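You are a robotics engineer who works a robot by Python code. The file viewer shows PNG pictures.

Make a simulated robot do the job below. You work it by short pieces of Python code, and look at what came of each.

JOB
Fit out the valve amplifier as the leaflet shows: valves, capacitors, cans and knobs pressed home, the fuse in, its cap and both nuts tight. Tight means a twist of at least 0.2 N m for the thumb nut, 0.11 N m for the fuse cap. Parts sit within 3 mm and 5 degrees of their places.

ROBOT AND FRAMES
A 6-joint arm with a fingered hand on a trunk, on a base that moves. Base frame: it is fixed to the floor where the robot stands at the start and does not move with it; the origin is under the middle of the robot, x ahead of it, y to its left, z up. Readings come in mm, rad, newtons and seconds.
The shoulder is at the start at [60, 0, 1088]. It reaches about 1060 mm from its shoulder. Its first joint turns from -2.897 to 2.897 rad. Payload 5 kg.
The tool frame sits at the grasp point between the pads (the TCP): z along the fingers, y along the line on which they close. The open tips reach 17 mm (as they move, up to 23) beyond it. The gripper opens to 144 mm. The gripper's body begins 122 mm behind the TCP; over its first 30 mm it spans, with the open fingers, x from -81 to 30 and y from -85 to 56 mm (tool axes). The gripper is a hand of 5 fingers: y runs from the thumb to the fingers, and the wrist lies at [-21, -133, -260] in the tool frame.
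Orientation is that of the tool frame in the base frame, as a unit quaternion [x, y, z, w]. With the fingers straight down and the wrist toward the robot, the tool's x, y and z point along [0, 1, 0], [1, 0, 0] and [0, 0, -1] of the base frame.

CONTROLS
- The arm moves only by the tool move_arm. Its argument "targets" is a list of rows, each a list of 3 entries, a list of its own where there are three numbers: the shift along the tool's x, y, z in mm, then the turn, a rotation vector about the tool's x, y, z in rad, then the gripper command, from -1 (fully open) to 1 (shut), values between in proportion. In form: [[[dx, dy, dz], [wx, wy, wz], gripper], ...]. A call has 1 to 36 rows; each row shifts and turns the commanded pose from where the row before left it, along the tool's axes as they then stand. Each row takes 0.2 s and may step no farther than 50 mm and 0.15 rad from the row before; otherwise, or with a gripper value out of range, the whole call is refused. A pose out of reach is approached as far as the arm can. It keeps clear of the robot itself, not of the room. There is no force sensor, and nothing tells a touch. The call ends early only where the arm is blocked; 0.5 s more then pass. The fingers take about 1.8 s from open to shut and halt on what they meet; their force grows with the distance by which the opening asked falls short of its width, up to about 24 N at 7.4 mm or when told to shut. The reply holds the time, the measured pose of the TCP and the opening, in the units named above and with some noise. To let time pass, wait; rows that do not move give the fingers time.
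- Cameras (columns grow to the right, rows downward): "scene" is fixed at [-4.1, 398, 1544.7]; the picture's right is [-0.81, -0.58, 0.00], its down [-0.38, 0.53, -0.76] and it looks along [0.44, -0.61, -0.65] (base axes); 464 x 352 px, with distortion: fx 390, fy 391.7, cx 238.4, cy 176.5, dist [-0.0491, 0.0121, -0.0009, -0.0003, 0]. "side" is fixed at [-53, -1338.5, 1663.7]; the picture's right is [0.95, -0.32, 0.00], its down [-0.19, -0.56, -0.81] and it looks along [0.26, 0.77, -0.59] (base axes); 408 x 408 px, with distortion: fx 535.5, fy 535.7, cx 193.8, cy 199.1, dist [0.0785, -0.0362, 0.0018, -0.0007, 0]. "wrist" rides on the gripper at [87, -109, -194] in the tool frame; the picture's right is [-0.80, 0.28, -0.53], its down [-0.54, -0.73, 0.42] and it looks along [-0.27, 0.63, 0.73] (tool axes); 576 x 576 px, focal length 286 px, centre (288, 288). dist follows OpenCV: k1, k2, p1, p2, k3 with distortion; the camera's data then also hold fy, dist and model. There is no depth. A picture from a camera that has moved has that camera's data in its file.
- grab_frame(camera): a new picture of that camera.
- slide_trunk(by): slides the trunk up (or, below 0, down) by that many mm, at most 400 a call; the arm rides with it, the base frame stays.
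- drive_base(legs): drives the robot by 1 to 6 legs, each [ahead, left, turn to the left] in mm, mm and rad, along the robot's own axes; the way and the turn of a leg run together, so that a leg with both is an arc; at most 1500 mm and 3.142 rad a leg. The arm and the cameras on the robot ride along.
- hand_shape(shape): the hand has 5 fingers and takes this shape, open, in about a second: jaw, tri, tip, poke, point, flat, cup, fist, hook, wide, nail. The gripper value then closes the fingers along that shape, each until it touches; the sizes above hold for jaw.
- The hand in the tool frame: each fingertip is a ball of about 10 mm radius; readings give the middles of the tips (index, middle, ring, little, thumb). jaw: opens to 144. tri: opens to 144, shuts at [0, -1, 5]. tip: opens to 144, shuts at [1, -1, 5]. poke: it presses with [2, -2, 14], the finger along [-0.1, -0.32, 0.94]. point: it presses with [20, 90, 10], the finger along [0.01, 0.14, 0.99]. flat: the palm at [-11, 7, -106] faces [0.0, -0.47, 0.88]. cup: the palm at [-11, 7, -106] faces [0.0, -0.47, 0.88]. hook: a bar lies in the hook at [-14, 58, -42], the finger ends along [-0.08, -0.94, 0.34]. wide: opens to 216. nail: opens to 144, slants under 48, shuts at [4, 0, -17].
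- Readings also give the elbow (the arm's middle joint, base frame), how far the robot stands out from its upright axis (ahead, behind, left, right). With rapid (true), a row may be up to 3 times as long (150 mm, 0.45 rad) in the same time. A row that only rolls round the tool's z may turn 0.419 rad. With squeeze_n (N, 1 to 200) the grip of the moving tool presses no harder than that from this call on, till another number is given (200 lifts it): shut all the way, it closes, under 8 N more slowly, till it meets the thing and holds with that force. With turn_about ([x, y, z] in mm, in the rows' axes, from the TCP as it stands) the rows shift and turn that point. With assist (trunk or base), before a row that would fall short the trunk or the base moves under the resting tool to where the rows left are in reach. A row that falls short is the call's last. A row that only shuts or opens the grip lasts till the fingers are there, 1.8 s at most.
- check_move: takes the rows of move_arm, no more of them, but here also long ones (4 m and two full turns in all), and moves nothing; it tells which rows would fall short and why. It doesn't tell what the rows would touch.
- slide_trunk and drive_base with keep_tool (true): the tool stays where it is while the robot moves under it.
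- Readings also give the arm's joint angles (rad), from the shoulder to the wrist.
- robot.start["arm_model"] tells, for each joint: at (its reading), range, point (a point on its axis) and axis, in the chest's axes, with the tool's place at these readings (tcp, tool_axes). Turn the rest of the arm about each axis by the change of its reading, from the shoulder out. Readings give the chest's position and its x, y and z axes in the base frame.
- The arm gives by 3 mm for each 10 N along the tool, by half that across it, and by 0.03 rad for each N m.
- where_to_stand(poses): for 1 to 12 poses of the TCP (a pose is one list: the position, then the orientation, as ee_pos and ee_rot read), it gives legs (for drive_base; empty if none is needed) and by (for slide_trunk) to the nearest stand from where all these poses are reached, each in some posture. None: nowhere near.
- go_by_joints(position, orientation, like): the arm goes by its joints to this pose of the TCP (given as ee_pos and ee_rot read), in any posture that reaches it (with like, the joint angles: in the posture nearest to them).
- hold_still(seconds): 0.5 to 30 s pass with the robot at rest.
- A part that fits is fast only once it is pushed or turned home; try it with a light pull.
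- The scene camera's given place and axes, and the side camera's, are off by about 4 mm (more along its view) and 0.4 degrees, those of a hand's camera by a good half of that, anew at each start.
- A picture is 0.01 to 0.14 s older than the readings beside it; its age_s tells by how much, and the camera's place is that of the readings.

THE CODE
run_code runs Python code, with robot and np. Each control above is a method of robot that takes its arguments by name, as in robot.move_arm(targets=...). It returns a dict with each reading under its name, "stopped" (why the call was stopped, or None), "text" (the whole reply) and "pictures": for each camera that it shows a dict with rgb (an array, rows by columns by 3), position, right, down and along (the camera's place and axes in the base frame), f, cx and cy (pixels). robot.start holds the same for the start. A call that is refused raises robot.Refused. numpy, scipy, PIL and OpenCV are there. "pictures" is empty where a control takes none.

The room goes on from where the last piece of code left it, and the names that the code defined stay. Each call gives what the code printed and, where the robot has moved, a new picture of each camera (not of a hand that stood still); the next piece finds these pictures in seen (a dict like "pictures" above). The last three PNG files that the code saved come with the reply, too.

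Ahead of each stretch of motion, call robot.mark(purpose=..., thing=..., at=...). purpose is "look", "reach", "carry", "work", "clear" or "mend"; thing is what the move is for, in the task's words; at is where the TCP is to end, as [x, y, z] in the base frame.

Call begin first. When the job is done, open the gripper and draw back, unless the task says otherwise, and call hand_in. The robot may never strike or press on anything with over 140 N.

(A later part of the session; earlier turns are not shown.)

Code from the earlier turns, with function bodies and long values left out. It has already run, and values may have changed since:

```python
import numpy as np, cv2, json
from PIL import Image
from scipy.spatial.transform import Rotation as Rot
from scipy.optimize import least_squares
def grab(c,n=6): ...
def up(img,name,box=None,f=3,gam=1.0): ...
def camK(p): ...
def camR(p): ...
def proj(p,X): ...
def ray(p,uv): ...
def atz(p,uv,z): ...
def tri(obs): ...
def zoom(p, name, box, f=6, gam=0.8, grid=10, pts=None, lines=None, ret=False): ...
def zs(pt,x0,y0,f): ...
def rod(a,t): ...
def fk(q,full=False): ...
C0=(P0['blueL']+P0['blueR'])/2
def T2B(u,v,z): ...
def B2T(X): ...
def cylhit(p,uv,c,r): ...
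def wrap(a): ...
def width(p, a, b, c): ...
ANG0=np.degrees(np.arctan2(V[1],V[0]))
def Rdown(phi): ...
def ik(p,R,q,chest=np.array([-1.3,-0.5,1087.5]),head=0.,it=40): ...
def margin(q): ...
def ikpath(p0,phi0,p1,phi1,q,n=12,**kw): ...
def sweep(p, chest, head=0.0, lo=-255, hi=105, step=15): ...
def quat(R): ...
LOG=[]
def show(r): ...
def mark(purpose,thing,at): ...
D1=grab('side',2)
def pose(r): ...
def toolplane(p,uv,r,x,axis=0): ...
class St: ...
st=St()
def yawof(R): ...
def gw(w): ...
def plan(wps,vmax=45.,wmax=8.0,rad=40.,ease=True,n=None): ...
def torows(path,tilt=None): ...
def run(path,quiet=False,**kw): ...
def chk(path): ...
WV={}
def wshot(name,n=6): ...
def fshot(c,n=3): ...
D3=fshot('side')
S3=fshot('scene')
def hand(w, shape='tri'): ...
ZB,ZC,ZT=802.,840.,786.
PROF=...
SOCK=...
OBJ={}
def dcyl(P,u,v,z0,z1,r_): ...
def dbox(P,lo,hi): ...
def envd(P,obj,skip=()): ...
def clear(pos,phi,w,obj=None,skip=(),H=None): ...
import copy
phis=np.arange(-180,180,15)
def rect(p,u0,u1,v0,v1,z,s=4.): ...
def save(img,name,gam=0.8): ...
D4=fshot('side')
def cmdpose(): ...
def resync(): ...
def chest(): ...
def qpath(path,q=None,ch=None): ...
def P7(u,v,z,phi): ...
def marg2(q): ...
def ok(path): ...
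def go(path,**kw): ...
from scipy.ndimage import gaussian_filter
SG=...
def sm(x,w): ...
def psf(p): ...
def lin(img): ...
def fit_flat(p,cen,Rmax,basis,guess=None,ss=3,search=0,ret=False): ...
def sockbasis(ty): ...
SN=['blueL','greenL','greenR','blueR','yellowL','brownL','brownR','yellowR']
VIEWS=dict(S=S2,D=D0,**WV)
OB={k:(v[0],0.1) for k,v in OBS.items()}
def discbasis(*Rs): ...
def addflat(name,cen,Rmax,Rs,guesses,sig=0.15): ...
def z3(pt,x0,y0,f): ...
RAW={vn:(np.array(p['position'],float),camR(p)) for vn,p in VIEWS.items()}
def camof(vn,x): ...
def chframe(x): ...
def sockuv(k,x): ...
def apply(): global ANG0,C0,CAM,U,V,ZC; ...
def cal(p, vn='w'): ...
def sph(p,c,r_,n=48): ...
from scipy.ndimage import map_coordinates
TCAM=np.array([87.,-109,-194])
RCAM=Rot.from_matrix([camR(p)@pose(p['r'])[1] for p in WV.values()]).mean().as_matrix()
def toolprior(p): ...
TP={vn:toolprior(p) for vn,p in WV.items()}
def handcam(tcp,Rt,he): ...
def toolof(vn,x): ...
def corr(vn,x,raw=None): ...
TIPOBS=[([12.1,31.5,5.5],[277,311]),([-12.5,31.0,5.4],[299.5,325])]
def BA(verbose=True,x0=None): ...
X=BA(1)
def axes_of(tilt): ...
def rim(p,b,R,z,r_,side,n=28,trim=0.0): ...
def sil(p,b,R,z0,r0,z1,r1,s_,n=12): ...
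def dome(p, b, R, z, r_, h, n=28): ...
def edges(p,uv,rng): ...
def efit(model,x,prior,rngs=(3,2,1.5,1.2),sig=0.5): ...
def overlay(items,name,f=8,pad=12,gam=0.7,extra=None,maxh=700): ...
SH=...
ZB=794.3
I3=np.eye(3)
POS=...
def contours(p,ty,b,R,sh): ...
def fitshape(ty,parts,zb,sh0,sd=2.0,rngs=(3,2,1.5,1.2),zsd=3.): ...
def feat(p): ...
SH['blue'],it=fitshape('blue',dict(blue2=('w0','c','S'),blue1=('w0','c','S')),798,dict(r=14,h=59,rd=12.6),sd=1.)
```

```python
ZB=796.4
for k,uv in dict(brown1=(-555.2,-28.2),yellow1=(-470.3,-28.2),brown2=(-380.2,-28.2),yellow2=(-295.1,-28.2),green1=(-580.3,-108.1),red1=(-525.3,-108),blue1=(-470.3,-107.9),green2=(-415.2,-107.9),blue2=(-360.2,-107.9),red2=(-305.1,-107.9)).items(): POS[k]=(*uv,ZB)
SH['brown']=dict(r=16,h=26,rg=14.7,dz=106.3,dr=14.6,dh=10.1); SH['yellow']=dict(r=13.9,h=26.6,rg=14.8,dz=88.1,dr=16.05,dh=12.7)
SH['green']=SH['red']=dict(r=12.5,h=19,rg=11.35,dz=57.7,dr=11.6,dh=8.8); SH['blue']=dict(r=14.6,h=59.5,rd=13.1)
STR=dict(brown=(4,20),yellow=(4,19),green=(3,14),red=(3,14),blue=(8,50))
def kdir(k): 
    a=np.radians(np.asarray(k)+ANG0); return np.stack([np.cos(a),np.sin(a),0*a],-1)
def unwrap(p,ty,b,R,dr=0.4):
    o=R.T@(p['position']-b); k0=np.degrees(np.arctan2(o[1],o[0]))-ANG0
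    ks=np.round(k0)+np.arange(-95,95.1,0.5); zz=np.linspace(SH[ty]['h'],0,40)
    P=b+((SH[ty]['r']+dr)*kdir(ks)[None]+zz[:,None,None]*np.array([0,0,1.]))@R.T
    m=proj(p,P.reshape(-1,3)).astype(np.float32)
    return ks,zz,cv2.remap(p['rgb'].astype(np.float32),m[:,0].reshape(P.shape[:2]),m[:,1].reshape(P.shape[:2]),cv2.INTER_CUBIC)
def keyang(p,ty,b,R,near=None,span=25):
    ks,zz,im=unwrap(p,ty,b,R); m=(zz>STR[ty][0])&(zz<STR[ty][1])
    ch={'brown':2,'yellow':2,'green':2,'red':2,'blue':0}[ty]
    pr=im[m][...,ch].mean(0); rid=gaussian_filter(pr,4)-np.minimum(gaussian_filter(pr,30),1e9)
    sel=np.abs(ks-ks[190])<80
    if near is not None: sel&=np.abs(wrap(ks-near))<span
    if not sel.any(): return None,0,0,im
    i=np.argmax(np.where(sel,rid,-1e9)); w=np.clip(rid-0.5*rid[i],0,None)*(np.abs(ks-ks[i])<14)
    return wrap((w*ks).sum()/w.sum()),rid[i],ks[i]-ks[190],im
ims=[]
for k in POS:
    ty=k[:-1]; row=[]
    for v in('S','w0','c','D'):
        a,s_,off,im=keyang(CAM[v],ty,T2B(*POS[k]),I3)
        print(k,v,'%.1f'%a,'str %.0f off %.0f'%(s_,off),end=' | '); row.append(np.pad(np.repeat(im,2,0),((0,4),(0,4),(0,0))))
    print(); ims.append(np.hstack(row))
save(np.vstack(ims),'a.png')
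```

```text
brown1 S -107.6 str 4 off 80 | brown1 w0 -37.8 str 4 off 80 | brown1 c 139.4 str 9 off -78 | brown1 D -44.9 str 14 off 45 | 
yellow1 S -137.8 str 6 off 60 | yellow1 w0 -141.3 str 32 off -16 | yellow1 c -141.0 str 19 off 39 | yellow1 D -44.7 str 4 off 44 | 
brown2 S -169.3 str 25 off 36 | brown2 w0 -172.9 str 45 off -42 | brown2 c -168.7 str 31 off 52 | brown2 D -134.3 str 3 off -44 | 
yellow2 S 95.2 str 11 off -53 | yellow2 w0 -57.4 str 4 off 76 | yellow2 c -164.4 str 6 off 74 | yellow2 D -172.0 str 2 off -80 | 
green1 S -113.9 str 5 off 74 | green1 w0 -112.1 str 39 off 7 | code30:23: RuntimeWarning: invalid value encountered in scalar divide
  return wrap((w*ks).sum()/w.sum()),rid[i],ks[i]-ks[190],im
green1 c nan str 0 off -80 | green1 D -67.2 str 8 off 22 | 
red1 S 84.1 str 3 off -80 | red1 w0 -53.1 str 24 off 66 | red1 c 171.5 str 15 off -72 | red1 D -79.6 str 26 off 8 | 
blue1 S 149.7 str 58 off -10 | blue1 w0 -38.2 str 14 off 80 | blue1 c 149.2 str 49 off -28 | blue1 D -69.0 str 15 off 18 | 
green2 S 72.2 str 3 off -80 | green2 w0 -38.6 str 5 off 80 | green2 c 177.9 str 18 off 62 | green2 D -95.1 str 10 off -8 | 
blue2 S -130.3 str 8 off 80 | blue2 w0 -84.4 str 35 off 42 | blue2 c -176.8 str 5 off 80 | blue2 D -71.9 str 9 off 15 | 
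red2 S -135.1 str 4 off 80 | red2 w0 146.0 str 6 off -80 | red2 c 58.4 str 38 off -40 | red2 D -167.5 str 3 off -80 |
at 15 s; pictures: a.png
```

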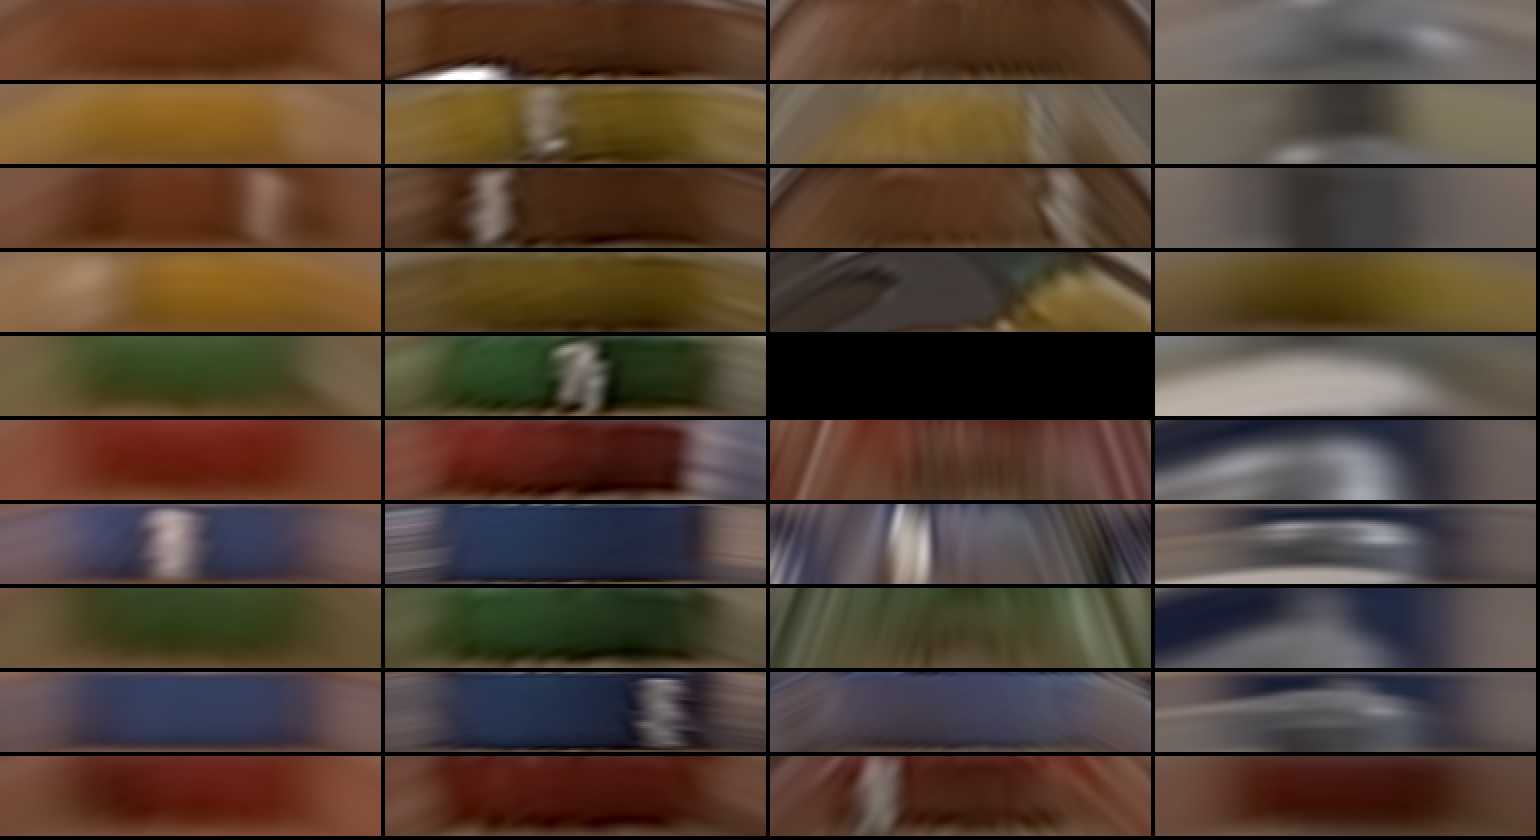

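```python
KEY=dict(yellow1=-141.2,brown2=-170.7,yellow2=97,green1=-112,blue1=149.5,blue2=-85,red2=59,brown1=-33,red1=-30,green2=15)
def calf(p,vn):
    q={k:p[k] for k in p if k in('f','fy','cx','cy','dist','rgb')}
    pos,R=corr(vn,X); q.update(position=pos,right=R[0],down=R[1],along=R[2]); return q
def hand(w,full=False):
    h=w/2+10; C=[]
    def chain(ps,rs):
        for i in range(len(ps)-1): C.append((np.array(ps[i],float),np.array(ps[i+1],float),rs[i]))
    k=(h-35)/47.
    chain([(12,h-1,5),(12,h+14-5*k,-10-3*k),(12,h+27-17*k,-46-7*k),(12,46,-103)],[10,10.5,11])
    chain([(-13,h-1,5),(-13,h+19-9*k,-3-10*k),(-13,h+37-27*k,-40-12*k),(-13,51,-107)],[10,10.5,11])
    chain([(0,-h-1,4),(0,-h-12+20*k,-16-5*k),(0,-h-22+44*k,-72),(0,-45,-135)],[10.5,11.5,19])
    chain([(-38,43,-113),(-38,38,-32),(-37,7,-55),(-36,-10,-79)],[10.5,10.5,10])
    chain([(-60,30,-110),(-58,26,-46),(-55,-5,-60),(-52,-13,-86)],[10.5,10,10])
    for x in (12,-20,-58): chain([(x,35,-120),(x*0.6-8,-55,-165)],[21])
    chain([(-21,-70,-176),(-21,-133,-260)],[42])
    chain([(87,-109,-194),(30,-100,-210)],[25])
    if full: return C
    pts=[];rs=[]
    for a,b,r_ in C:
        n=int(np.linalg.norm(b-a)/4)+2
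        pts.append(np.linspace(a,b,n)); rs.append(np.full(n,r_))
    return np.vstack(pts),np.concatenate(rs)
def handlines(p,t,R,w):
    L=[]
    for a,b,r_ in hand(w,True)[:15]:
        L.append(sph(p,t+R@a,min(r_,12),24))
    return L
t,R=toolof('a',X); d3=calf(D3,'D'); s3=calf(S3,'S')
zoom(d3,'a.png',(160,140,260,230),12,gam=0.6,lines=handlines(d3,t,R,49.6))
zoom(s3,'b.png',(335,40,425,130),12,gam=0.6,lines=handlines(s3,t,R,49.6))
t,R=toolof('b',X); d4=calf(D4,'D')
zoom(d4,'c.png',(160,120,260,210),12,gam=0.6,lines=handlines(d4,t,R,45.5))
```

```text
at 15 s; pictures: a.png, b.png, c.png
```

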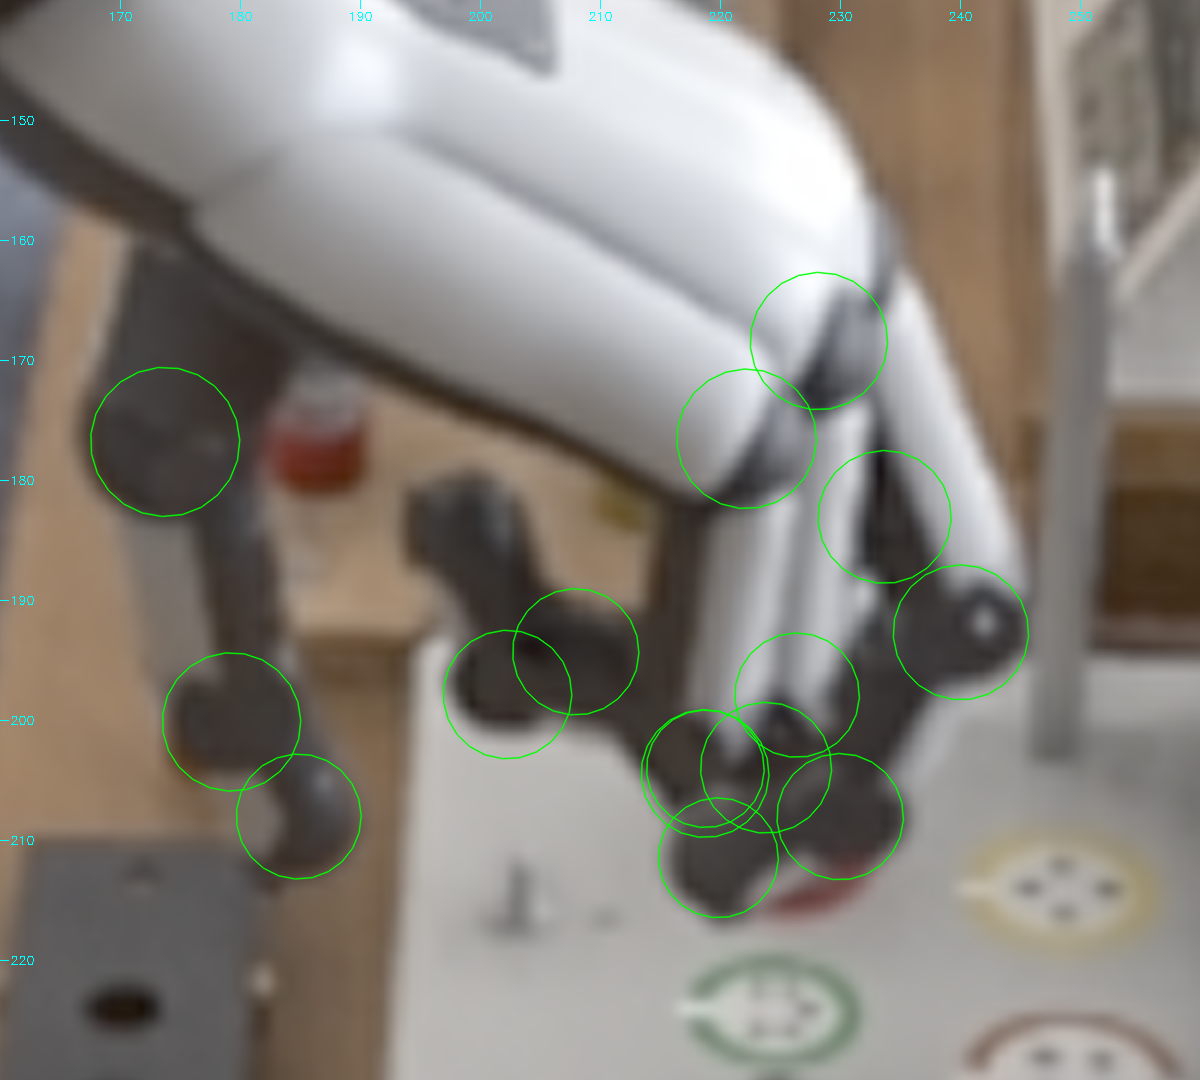

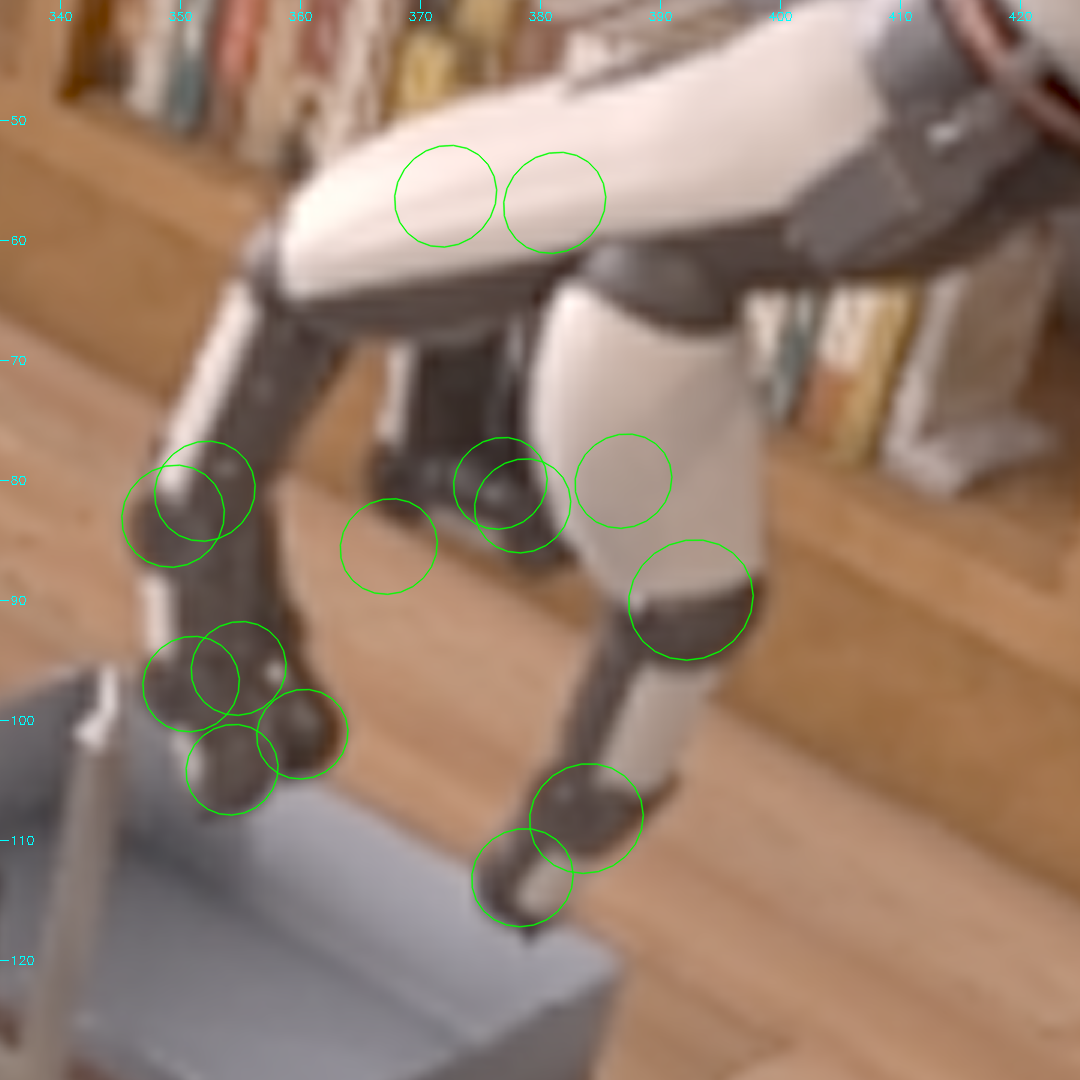

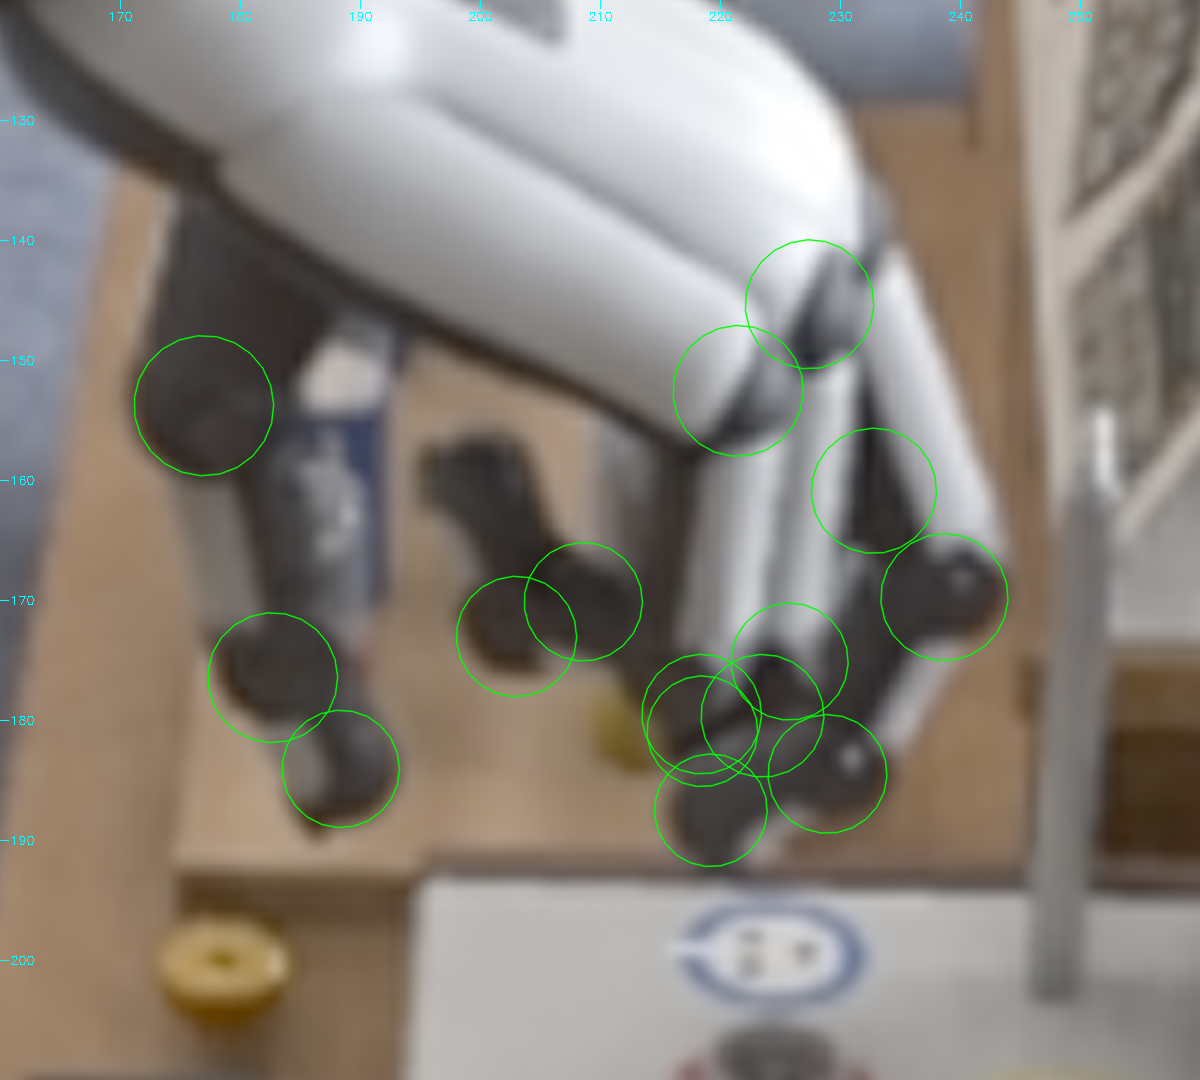

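```python
ra=WV['a']['r']
for k,uv,x in [('ringPIP',(369.5,79.5),-38),('ringPIP',(369.5,79.5),-34),('ringDIP',(379,83.5),-37),('ringDIP',(379,83.5),-33)]: print(k,toolplane(s3,np.array(uv),ra,x))
d1=calf(D1,'D'); d1['cx']-=0.5; d1['cy']-=0.5
for k,uv,x in [('ring PIP',(550,678),-36),('little PIP',(500,675),-56),('little DIP',(385,680),-55),('ring tip',(335,588),-36),('mid tip',(722,733),-13)]: print(k,toolplane(d1,zs(uv,0,80,7),LOG[0],x))
def hand(w,full=False):
    h=w/2+10; C=[]
    def chain(ps,rs):
        for i in range(len(ps)-1): C.append((np.array(ps[i],float),np.array(ps[i+1],float),rs[i]))
    k=(h-35)/47.
    chain([(12,h-1,5),(12,h+14-5*k,-10-3*k),(12,h+27-17*k,-46-7*k),(12,46,-103)],[10,10.5,11])
    chain([(-13,h-1,5),(-13,h+19-9*k,-3-10*k),(-13,h+37-27*k,-40-12*k),(-13,51,-107)],[10,10.5,11])
    chain([(0,-h-1,4),(0,-h-12+20*k,-16-5*k),(0,-h-22+44*k,-72),(0,-45,-135)],[10.5,11.5,19])
    chain([(-38,43,-113),(-36,36,-47),(-36,5,-52),(-36,-10,-79)],[10.5,10.5,10])
    chain([(-60,30,-110),(-57,26,-52),(-55,-5,-61),(-52,-13,-86)],[10.5,10,10])
    for x in (12,-20,-58): chain([(x,35,-120),(x*0.6-8,-55,-165)],[21])
    chain([(-21,-70,-176),(-21,-133,-260)],[42])
    chain([(87,-109,-194),(30,-100,-210)],[25])
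    if full: return C
    pts=[];rs=[]
    for a,b,r_ in C:
        n=int(np.linalg.norm(b-a)/4)+2
        pts.append(np.linspace(a,b,n)); rs.append(np.full(n,r_))
    return np.vstack(pts),np.concatenate(rs)
ZT=782.4
PROF.update(brown=[(0,26,16),(26,48,18),(48,76,20),(76,88,17.5),(88,110,14.7),(110,114,11),(114,116.5,6)],yellow=[(0,93,16.2),(93,98,13),(98,101,8)],green=[(0,19,12.5),(19,61,11.7),(61,64.5,9),(64.5,66.5,5)],blue=[(0,59.5,14.6)],can=[(0,72,17.5)])
PROF['red']=PROF['green']
def envd(P,obj,skip=()):
    D={}
    for k,(ty,u,v,z) in obj.items():
        if k in skip: continue
        D[k]=np.min([dcyl(P,u,v,z+a,z+b,r_) for a,b,r_ in PROF[ty]],0)
    for s_ in(-1,1): D['post%d'%s_]=np.minimum(dcyl(P,145*s_,60,ZC,968.5,5.5),dcyl(P,145*s_,60,ZC,983,3))
    D['trafo']=dbox(P,(-166,100,ZC),(166,158,902))
    D['chassis']=dbox(P,(-190,-79,ZT),(190,165,ZC))
    D['table']=dbox(P,(-650,-190,700),(400,260,ZT))
    D['board']=dbox(P,(-610,-138,ZT),(-240,3,ZB))
    D['stand']=dbox(P,(-645,57,ZT),(-198,260,885))
    D['tray']=dbox(P,(218,35,ZT),(375,250,830))
    e=np.array([0,0.506,0.863]); n=np.array([0,-0.863,0.506]); Q=P-[0,67,885]
    D['leaflet']=dbox(np.c_[P[:,0],Q@e,Q@n],(-630,0,-4),(-210,300,0))
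    for k in skip: D.pop(k,None)
    return D
for k in POS: OBJ[k]=[k[:-1],*POS[k]]
OBJ['fuse']=['fuse',-260,-108,ZB]
for k in OBJ:
    if OBJ[k][3]==786: OBJ[k][3]=ZT
obj=copy.deepcopy(OBJ)
GZ=dict(brown=104,yellow=87,green=57,red=57,blue=57,can=68); GW=dict(brown=29,yellow=32,green=22,red=22,blue=29,can=35)
print('          ',' '.join('%4d'%p for p in phis))
for k,s_ in [('brown2','brownR'),('brown1','brownL'),('yellow2','yellowR'),('yellow1','yellowL'),('cap','holder'),('green1','greenR'),('green2','greenL'),('red1','redR'),('red2','redL'),('can1','redL'),('can2','redR'),('blue1','blueR'),('blue2','blueL')]:
    ty,u,v,z=obj[k]
    if k!='cap': print('%-10s'%k,' '.join('%4d'%clear(T2B(u,v,z+GZ[ty]),p,GW[ty]+8,obj,(k,))[0] for p in phis))
    obj[k]=[ty,*SOCK[s_],ZC]
    if k!='cap': print('%-10s'%s_,' '.join('%4d'%clear(T2B(*SOCK[s_],ZC+GZ[ty]),p,GW[ty]+5,obj,(k,)+(('red1','red2') if ty=='can' else ()))[0] for p in phis))
```

```text
ringPIP [-38.    35.72 -50.98]
ringPIP [-34.    33.25 -53.25]
ringDIP [-37.     4.79 -52.28]
ringDIP [-33.     2.46 -54.54]
ring PIP [-36.    39.54 -38.17]
little PIP [-56.    26.08 -54.73]
little DIP [-55.    -1.63 -58.44]
ring tip [-36.    -9.02 -75.63]
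mid tip [-13.    84.57   4.32]
           -180 -165 -150 -135 -120 -105  -90  -75  -60  -45  -30  -15    0   15   30   45   60   75   90  105  120  135  150  165
brown2       39   40   37   30   23   20   15   11   15   24   35   34   29   28   29   34   27   25   19   16   19   28   40   39
brownR       27   28   29   31   34   38   30   28   29   27   27   27   27   27   26   27   28   30   34   38   34   31   29   28
brown1       37   40   37   29   23   20   15   11   15   24   35   34   29   28   29   34   33   26   24   26   33   40   44   38
brownL       27   26   20   10    1   -2   -5  -10   -4    8   19   25   27   27   26   21   11    4    1    4   11   21   29   28
yellow2      21   21   27   34   42   51   58   52   42   35   30   25   20   19   21   27   36   43   47   44   38   34   31   27
yellowR      11   11   13    7   -3  -14   -9  -15   -3  -12   -6   -5   -6   -1   10    5   -5  -12  -15  -18   -9    3   10   11
yellow1      23   21   24   31   34   41   51   52   42   35   30   25   20   19   21   27   36   43   47   45   38   33   30   29
yellowL      -6   -2   10    5   -5  -12  -15  -18   -9    3   10   11   11   10   10    7   -3  -14   -9  -15   -3  -12   -6   -5
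green1       27   20   14    5   -2   -5   -7  -13   -7    4   12   19   26   32   25   17    8    0   -2    0    8   17   25   32
greenR       -5  -12   -9    0   11   13   12    8   -2   -5  -14  -12  -16  -13  -20  -14  -12  -11  -12  -10   -6    1    0    4
green2       23   17   11    2   -4   -5   -9  -12  -10    1   10   16   23   17   11    2   -4   -5   -9  -12  -10    1   10   16
greenL       -5    4    0    1    9   12   11    9    0   -9  -18  -15  -19   -9  -12  -16  -12   -9   -4   -1    5    0   -9  -12
red1         24   17   11    2   -4   -5   -9  -12  -10    1   10   16   23   29   22   14    5    0   -3    0    5   14   22   29
redR        -10  -11   -3    8    6    0   -3    0    5    0   -7  -12  -14  -20  -17   -4   -5   -7   -8  -13   -9   -4   -7   -1
red2         23   29   22   14    5    0   -3    0    5   14   22   29   24   17   11    2   -4   -5   -9  -12  -10    1   10   16
redL        -10   -1   -7   -4   -4   -7   -8  -13   -9   -2  -13  -13  -22  -15   -5  -12   -2    0   -3   -4    1    2   -3  -11
can1         -5   -4  -13  -18  -26  -31  -43  -43  -43  -43  -28   -8   -2  -11  -19  -26  -35  -35  -35  -42  -41  -37  -30  -19
redL        -10   -1   -5   -2   -1   -2   -3   -7   -4   -2  -13  -14  -20  -15   -1  -14    2    1   -1   -4    1    3   -3  -11
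can2        -10  -11   -7    0   -1   -8  -38  -39  -14  -14  -25  -12    5    7   10   18   24   15   10    9   12    9    2   -4
redR        -10  -11   -3    8    7    1   -1    1    4   -3   -8  -12  -15  -19  -17   -3   -3   -2   -3   -7   -4   -2   -5   -1
blue1        42   42   42   42   42   39   31   28   34   42   42   42   42   42   42   42   42   42   42   42   42   42   42   42
blueR       -13  -17   -3    7   -3  -11  -14  -11   -3    7   10   -3  -12   -9   -7   -6  -14  -17  -15  -24  -15   -4    3    0
blue2        42   42   42   42   42   42   42   42   42   42   42   42   42   42   42   42   42   42   42   42   42   42   42   42
blueL       -13    0    4   -3  -14  -17  -15  -24  -15   -5   -9   -9  -13   -3   -7   -4  -14  -11  -14  -11   -3    7   -3  -17
at 15 s; pictures: none, as the robot has not moved
```

```python
def wcam(name,n=6):
    p=wshot(name,n); TP[name]=toolprior(p); pos,R=handcam(*TP[name],X['he'])
    q=dict(rgb=p['rgb'],f=285.5,cx=287.5,cy=287.5,position=pos,right=R[0],down=R[1],along=R[2],r=p['r'],tool=TP[name],name=name); CAM[name]=q; return q
def fcam(c,n=3): return calf(fshot(c,n),'S' if c=='scene' else 'D')
def fingermask(p,grow=2.0):
    # mask of the hand in a picture, from the capsule model and the tip readings
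    t,R=pose(st.r) if 'tool' not in p else p['tool']; r_=p.get('r',st.r)
    pts,rs=hand(r_['grip_width']); m=np.zeros(p['rgb'].shape[:2],np.uint8)
    keep=pts[:,2]>-150 if 'tool' in p else np.ones(len(pts),bool)
    P=pts[keep]@R.T+t; uv=proj(p,P); d=(P-p['position'])@camR(p)[2]
    for (a,b),dd,r1 in zip(uv,d,rs[keep]):
        if dd>20: cv2.circle(m,(int(round(a)),int(round(b))),int(np.ceil((r1+grow)*p['f']/dd)),1,-1)
    p['mask']=m
def fitpart(cams,ty,b0,tilt0=(0,0),sd=(3,3,3,3,3),use=None,rngs=(3,2,1.5,1.2)):
    x0=np.r_[b0,tilt0]
    def model(x):
        return [(p,P) for p in cams for k,P in contours(p,ty,x[:3],axes_of(x[3:5]),SH[ty]).items() if use is None or k in use]
    x,s_,E=efit(model,x0,lambda x:(x-x0)/np.array(sd),rngs)
    return x,s_,model(x)
def intool(p,b): t,R=p['tool']; return R.T@(b-t)
def at(u,v,z,phi,off=(0,0,0)): return T2B(u,v,z)-Rdown(phi)@np.array(off,float)
GOFF=dict(brown=1.2,yellow=1.1,green=1.5,red=1.5,blue=1.2,can=1.0)
mark('reach','brown valve',T2B(*POS['brown2'][:2],ZB+104))
u,v,z=POS['brown2']
path=plan([(at(u,v,935,0,(0,1.2,0)),0,gw(42),15),(at(u,v,z+104,0,(0,1.2,0)),0,gw(42))],vmax=22)
r=go(path)
w=wcam('d'); fingermask(w)
x,s_,it=fitpart([w],'brown',T2B(u,v,z),sd=(3,3,0.3,0.1,0.1)); print(B2T(x[:3]),x[3:],s_,intool(w,x[:3]))
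print(keyang(w,'brown',x[:3],I3,-170)[:3])
overlay(it,'a.png',pad=30)
```

```text
t 16.5 stopped None T [-380.04  -29.47  899.9 ] phi 0.04 err [-0.13 -0.13 -0.5 ] [-0.16  0.03  0.04] w 42.4 
  tips [[12.0, 31.5, 5.4], [-12.2, 30.7, 5.3], [-0.5, -31.8, 4.1]] q [-0.335, 0.056, 0.0, 1.991, -0.867, 0.794, 0.927] chest z 961.7
[-379.58  -27.86  796.52] [ 0.06 -0.06] [0.16 0.18 0.34 0.1  0.1 ] [  0.67   0.47 103.75]
(np.float64(-163.9065064044288), np.float32(37.396805), np.float64(53.0))
at 17 s; pictures: scene, wrist, side, a.png
```

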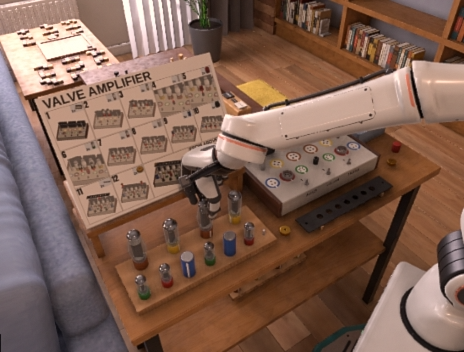

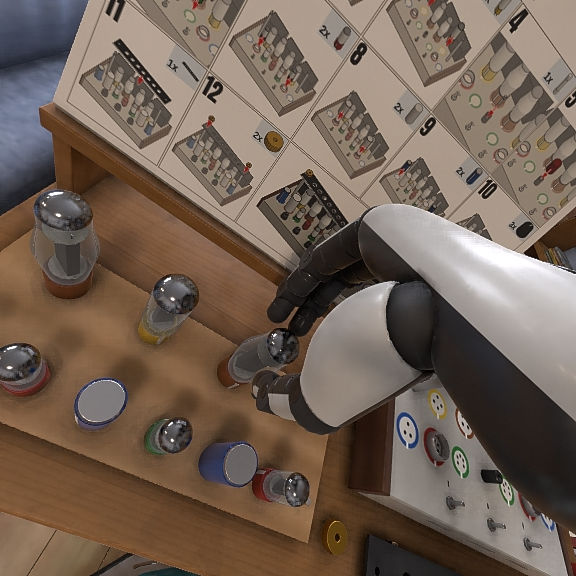

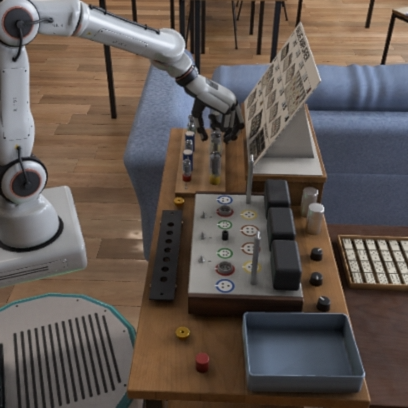

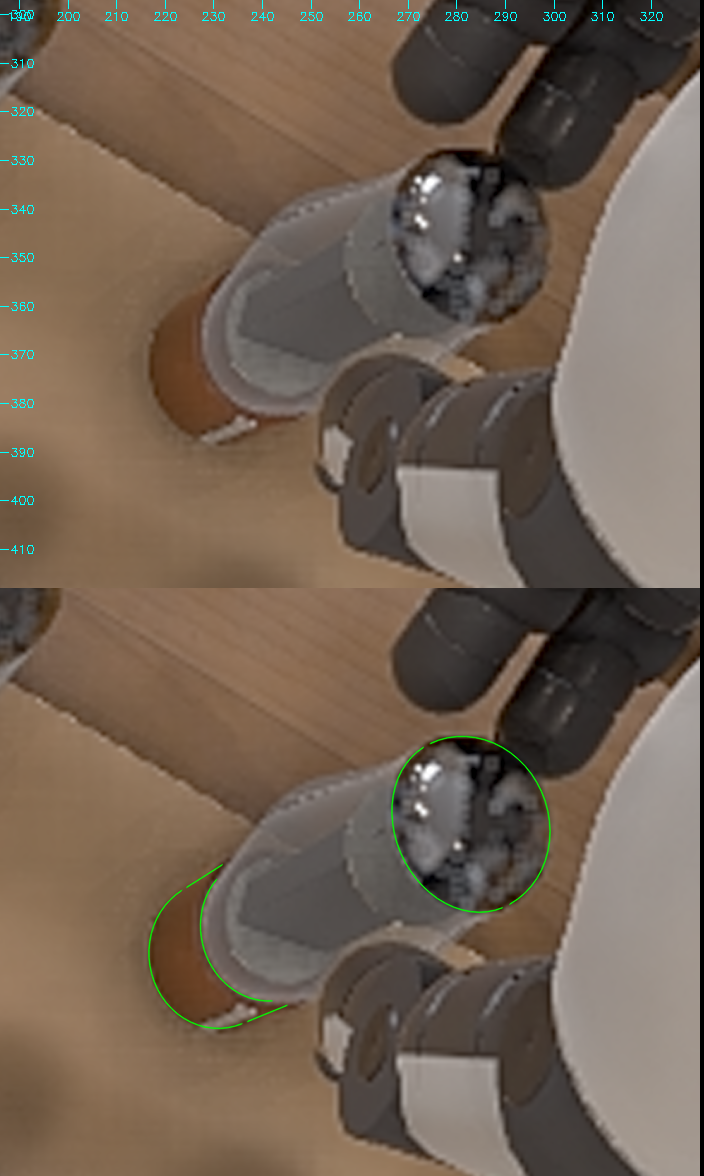

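```python
def unwrap(p,ty,b,R,dr=0.95):
    o=R.T@(p['position']-b); k0=np.degrees(np.arctan2(o[1],o[0]))-ANG0
    ks=np.round(k0)+np.arange(-95,95.1,0.5); zz=np.linspace(SH[ty]['h'],0,40)
    P=b+((SH[ty]['r']+dr)*kdir(ks)[None]+zz[:,None,None]*np.array([0,0,1.]))@R.T
    m=proj(p,P.reshape(-1,3)).astype(np.float32)
    return ks,zz,cv2.remap(p['rgb'].astype(np.float32),m[:,0].reshape(P.shape[:2]),m[:,1].reshape(P.shape[:2]),cv2.INTER_CUBIC)
def grip(g,**kw): return run([np.r_[st.p,st.phi,g]],**kw)
r=grip(1.0,squeeze_n=18)
w1=wcam('e',4); fingermask(w1)
x1,s_,it1=fitpart([w1],'brown',x[:3],sd=(3,3,0.3,3,3)); print(B2T(x1[:3]),x1[3:],s_,intool(w1,x1[:3]))
mark('carry','brown valve',T2B(*SOCK['brownL'],ZC+104))
r=go([np.r_[st.p+[0,0,d],st.phi,1] for d in(4,10,18,30)])
w2=wcam('f'); fingermask(w2); S6=fcam('scene'); fingermask(S6)
x2,s_,it2=fitpart([w2,S6],'brown',x1[:3]+[0,0,30],x1[3:]); print(B2T(x2[:3]),x2[3:],s_,intool(w2,x2[:3]))
overlay(it1+it2,'a.png',pad=15,maxh=600)
```

```text
t 17.8 stopped None T [-379.94  -29.44  900.9 ] phi 0.04 err [-0.13 -0.23  0.5 ] [0.   0.   0.04] w 22.6 
  tips [[13.5, 19.7, 5.8], [-12.2, 20.3, 5.0], [0.5, -25.7, 4.8]] q [-0.335, 0.054, 0.0, 1.991, -0.869, 0.796, 0.927] chest z 961.7
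[-380.43  -28.87  796.52] [ 0.3  -0.53] [0.17 0.17 0.3  0.13 0.15] [  0.78  -0.01 104.62]
t 19.2 stopped None T [-379.38  -30.61  931.4 ] phi 0.04 err [-1.43 -0.33  1.  ] [-0.03 -0.16  0.04] w 21.6 
  tips [[13.5, 19.7, 5.8], [-13.7, 18.8, 4.7], [0.5, -25.7, 4.8]] q [-0.337, 0.023, 0.0, 1.95, -0.84, 0.866, 0.843] chest z 961.7
[-380.69  -30.6   827.79] [-0.09 -0.57] [0.24 0.31 0.85 0.15 0.13] [  0.85  -0.7  103.3 ]
at 19 s; pictures: scene, wrist, side, a.png
```

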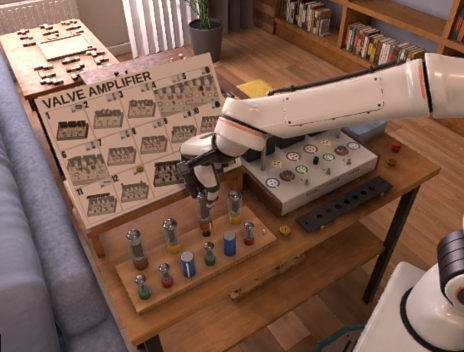

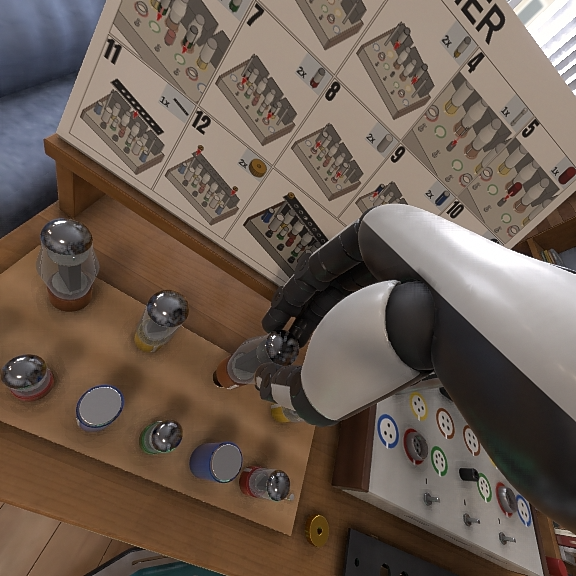

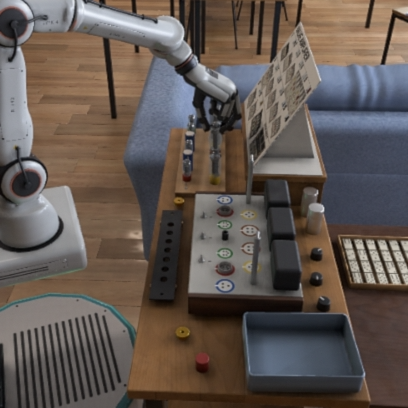

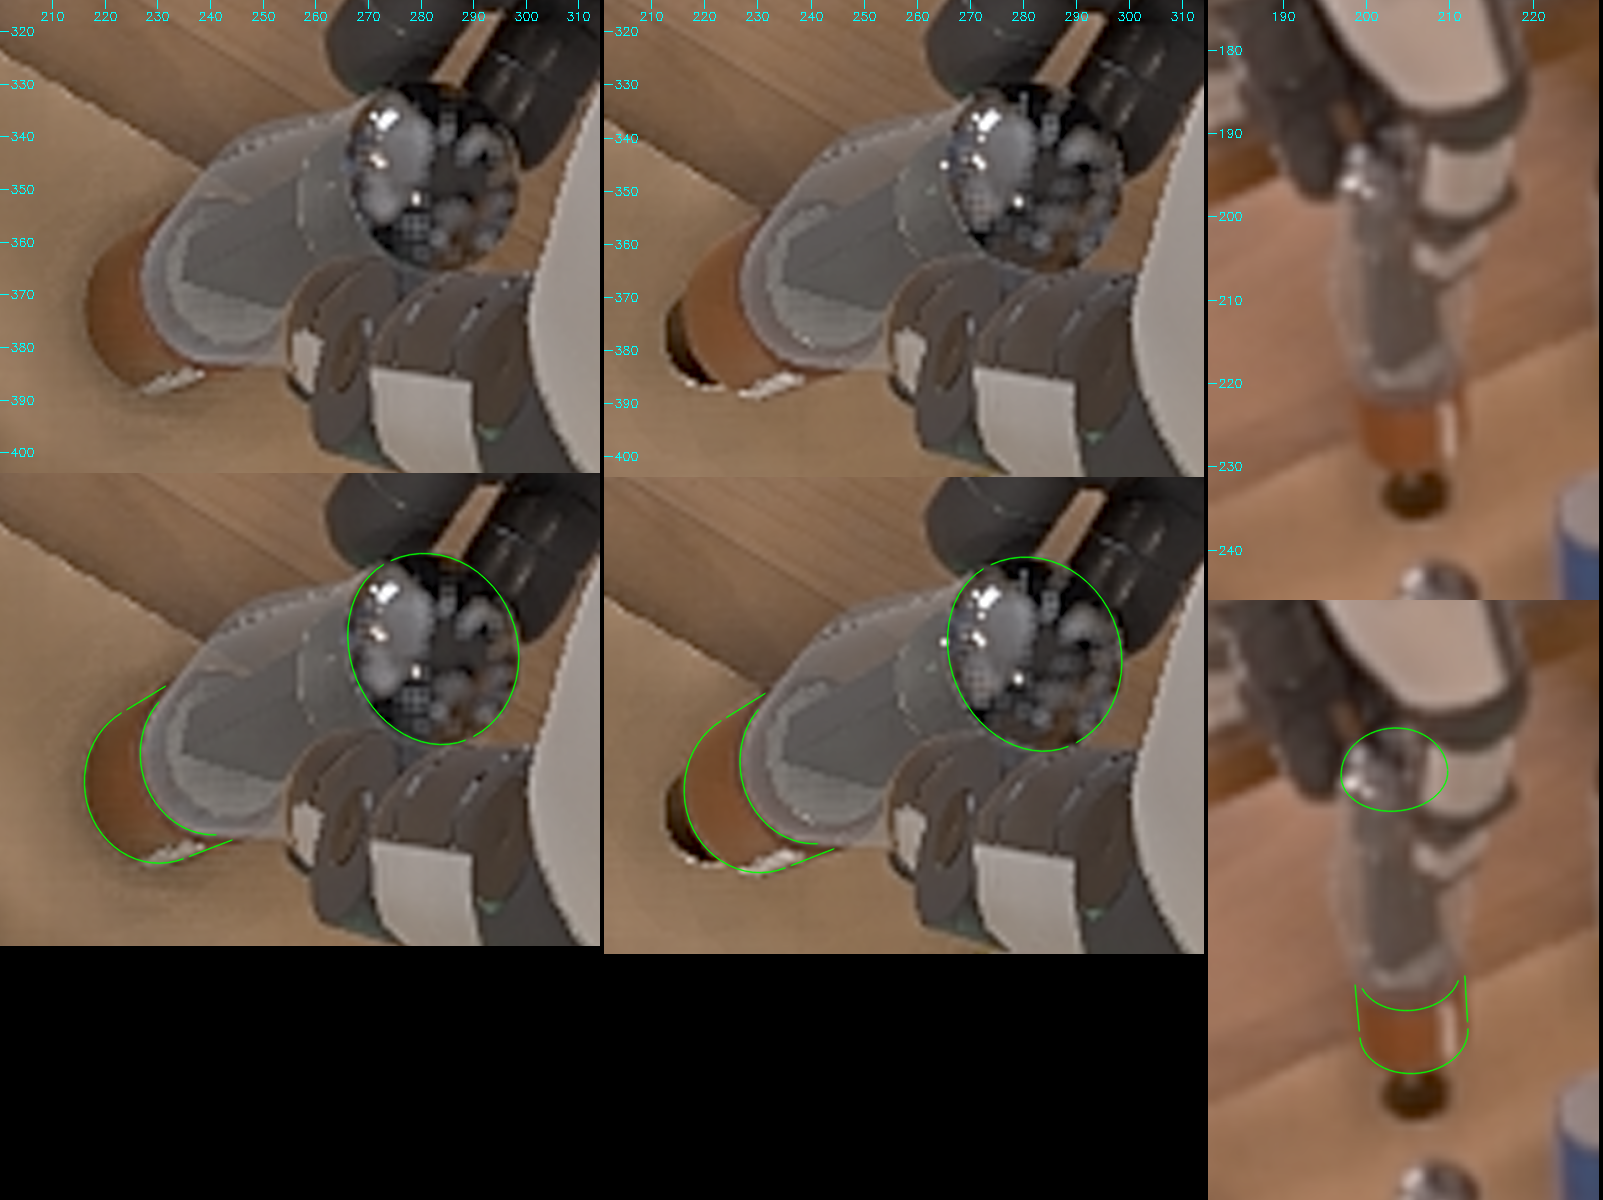

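```python
def pathclear(path,w,held=None,skip=(),sub=3,obj=None):
    H=hand(w); best=(1e9,); besth=(1e9,)
    P=[np.r_[st.p,st.phi,st.g,np.zeros(len(path[0])-5)]]+list(path)
    if held is not None:
        ty,off=held; hp=[];hr=[]
        for a,b,r_ in PROF[ty]+([(-12,0,10)] if ty in GOFF and ty!='can' else []):
            for z in np.linspace(a,b,int((b-a)/6)+2):
                for th in np.arange(0,6.28,0.52): hp.append(np.array(off)+[r_*np.cos(th),r_*np.sin(th),-z]); hr.append(0)
        HH=(np.array(hp),np.array(hr))
    for i in range(len(P)-1):
        for s_ in np.arange(1,sub+1)/sub:
            x=P[i]+(P[i+1]-P[i])*s_
            c=clear(x[:3],x[3],w,obj,skip,H)
            if c[0]<best[0]: best=(*c,i)
            if held is not None:
                c=clear(x[:3],x[3],w,obj,tuple(skip)+('chassis','board','table'),HH)
                if c[0]<besth[0]: besth=(*c,i)
    return best,besth
OBJ.pop('brown2')
off=np.array([0.85,-0.3,104.0]); ph=0+wrap(180-KEY['brown2'])
u,v=SOCK['brownL']
path=plan([(st.p+[0,0,95],0,1,45),(at(-170,-5,925,-5,off),-5,1,60),(at(u,v,ZC+55,ph,off),ph,1,25),(at(u,v,ZC+22,ph,off),ph,1)])
print(pathclear(path,24,('brown',off)))
r=go(path)
def locate(w,names=SN,verbose=True,thr=0.42):
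    """refine the hand camera's pose on the socket rings"""
    obs={}
    for k in names:
        c=T2B(*SOCK[k],ZC); uv=proj(w,c)[0]
        if ((c-w['position'])@camR(w)[2])<50 or not(12<uv[0]<564 and 12<uv[1]<564): continue
        if any(np.hypot(o[1]-SOCK[k][0],o[2]-SOCK[k][1])<10 for o in OBJ.values()): continue
        o=fit_flat(w,c,SG[k[:-1]][0]+3,sockbasis(k[:-1]))
        if o is not None and o[1]<thr and np.linalg.norm(o[0]-uv)<3: obs[k]=o
    t0,R0=w['tool']
    def cam(e):
        t=t0+e[:3]; R=Rot.from_rotvec(np.radians(e[3:])).as_matrix()@R0; pos,Rc=handcam(t,R,X['he'])
        return dict(position=pos,right=Rc[0],down=Rc[1],along=Rc[2],tool=(t,R))
    def res(e):
        q=dict(w); q.update(cam(e))
        return np.r_[np.concatenate([(proj(q,T2B(*SOCK[k],ZC))[0]-o[0])/0.08 for k,o in obs.items()]) if obs else [],e/np.array([.9,.9,.7,.1,.1,.1])]
    o=least_squares(res,np.zeros(6),loss='soft_l1',f_scale=2); w.update(cam(o.x))
    for k,ob in obs.items(): OB[(w['name'],k)]=(ob[0],0.1)
    if obs: VIEWS[w['name']]=WV[w['name']]
    if verbose: print('locate',{k:round(ob[1],2) for k,ob in obs.items()},o.x,'res',np.round(o.fun[:-6]*0.08,2))
    return obs
w=wcam('g'); locate(w); fingermask(w); S7=fcam('scene'); D7=fcam('side'); fingermask(S7); fingermask(D7)
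t,R=w['tool']; b0=t+R@off
x,s_,it=fitpart([w],'brown',b0,sd=(2,2,0.4,1,1)); print('wrist only',B2T(x[:3]),x[3:],s_,intool(w,x[:3]))
x,s_,it=fitpart([w,S7,D7],'brown',b0,sd=(2,2,2,1,1)); print('all',B2T(x[:3]),x[3:],s_,intool(w,x[:3]))
for p in(w,S7,D7): print(keyang(p,'brown',x[:3],axes_of(x[3:]),180)[:3])
overlay(it,'a.png',pad=22,maxh=650)
```

```text
((26.5, 'post-1', 8), (13.3, 'yellow2', 3))
t 22.7 stopped None T [-32.56  60.57 964.4 ] phi -9.28 err [0.49 0.31 0.13] [-0.21  0.14  0.02] w 21.9 
  tips [[11.3, 18.8, 6.3], [-11.7, 19.3, 5.6], [-0.2, -24.9, 3.4]] q [0.459, -0.04, 0.0, 1.934, -0.257, 0.702, -0.066] chest z 962.7
locate {'blueL': np.float64(0.22), 'greenL': np.float64(0.29), 'greenR': np.float64(0.3), 'blueR': np.float64(0.23), 'yellowL': np.float64(0.21)} [ 0.42  0.51 -0.22  0.05 -0.02  0.08] res [-0.   -0.04  0.01  0.04  0.01  0.05 -0.01 -0.06 -0.02  0.01]
wrist only [-33.2   59.97 860.48] [-0.01 -0.01] [0.18 0.23 0.5  0.14 0.15] [  0.75  -1.29 103.83]
all [-33.37  59.91 860.99] [-0.09 -0.06] [0.16 0.17 0.32 0.13 0.15] [  0.91  -1.37 103.32]
(np.float64(-172.85795313183593), np.float32(45.7939), np.float64(54.0))
(np.float64(-175.07889273499796), np.float32(16.123425), np.float64(47.5))
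(np.float64(-173.18022741122834), np.float32(7.6748886), np.float64(-78.0))
at 23 s; pictures: scene, wrist, side, a.png
```

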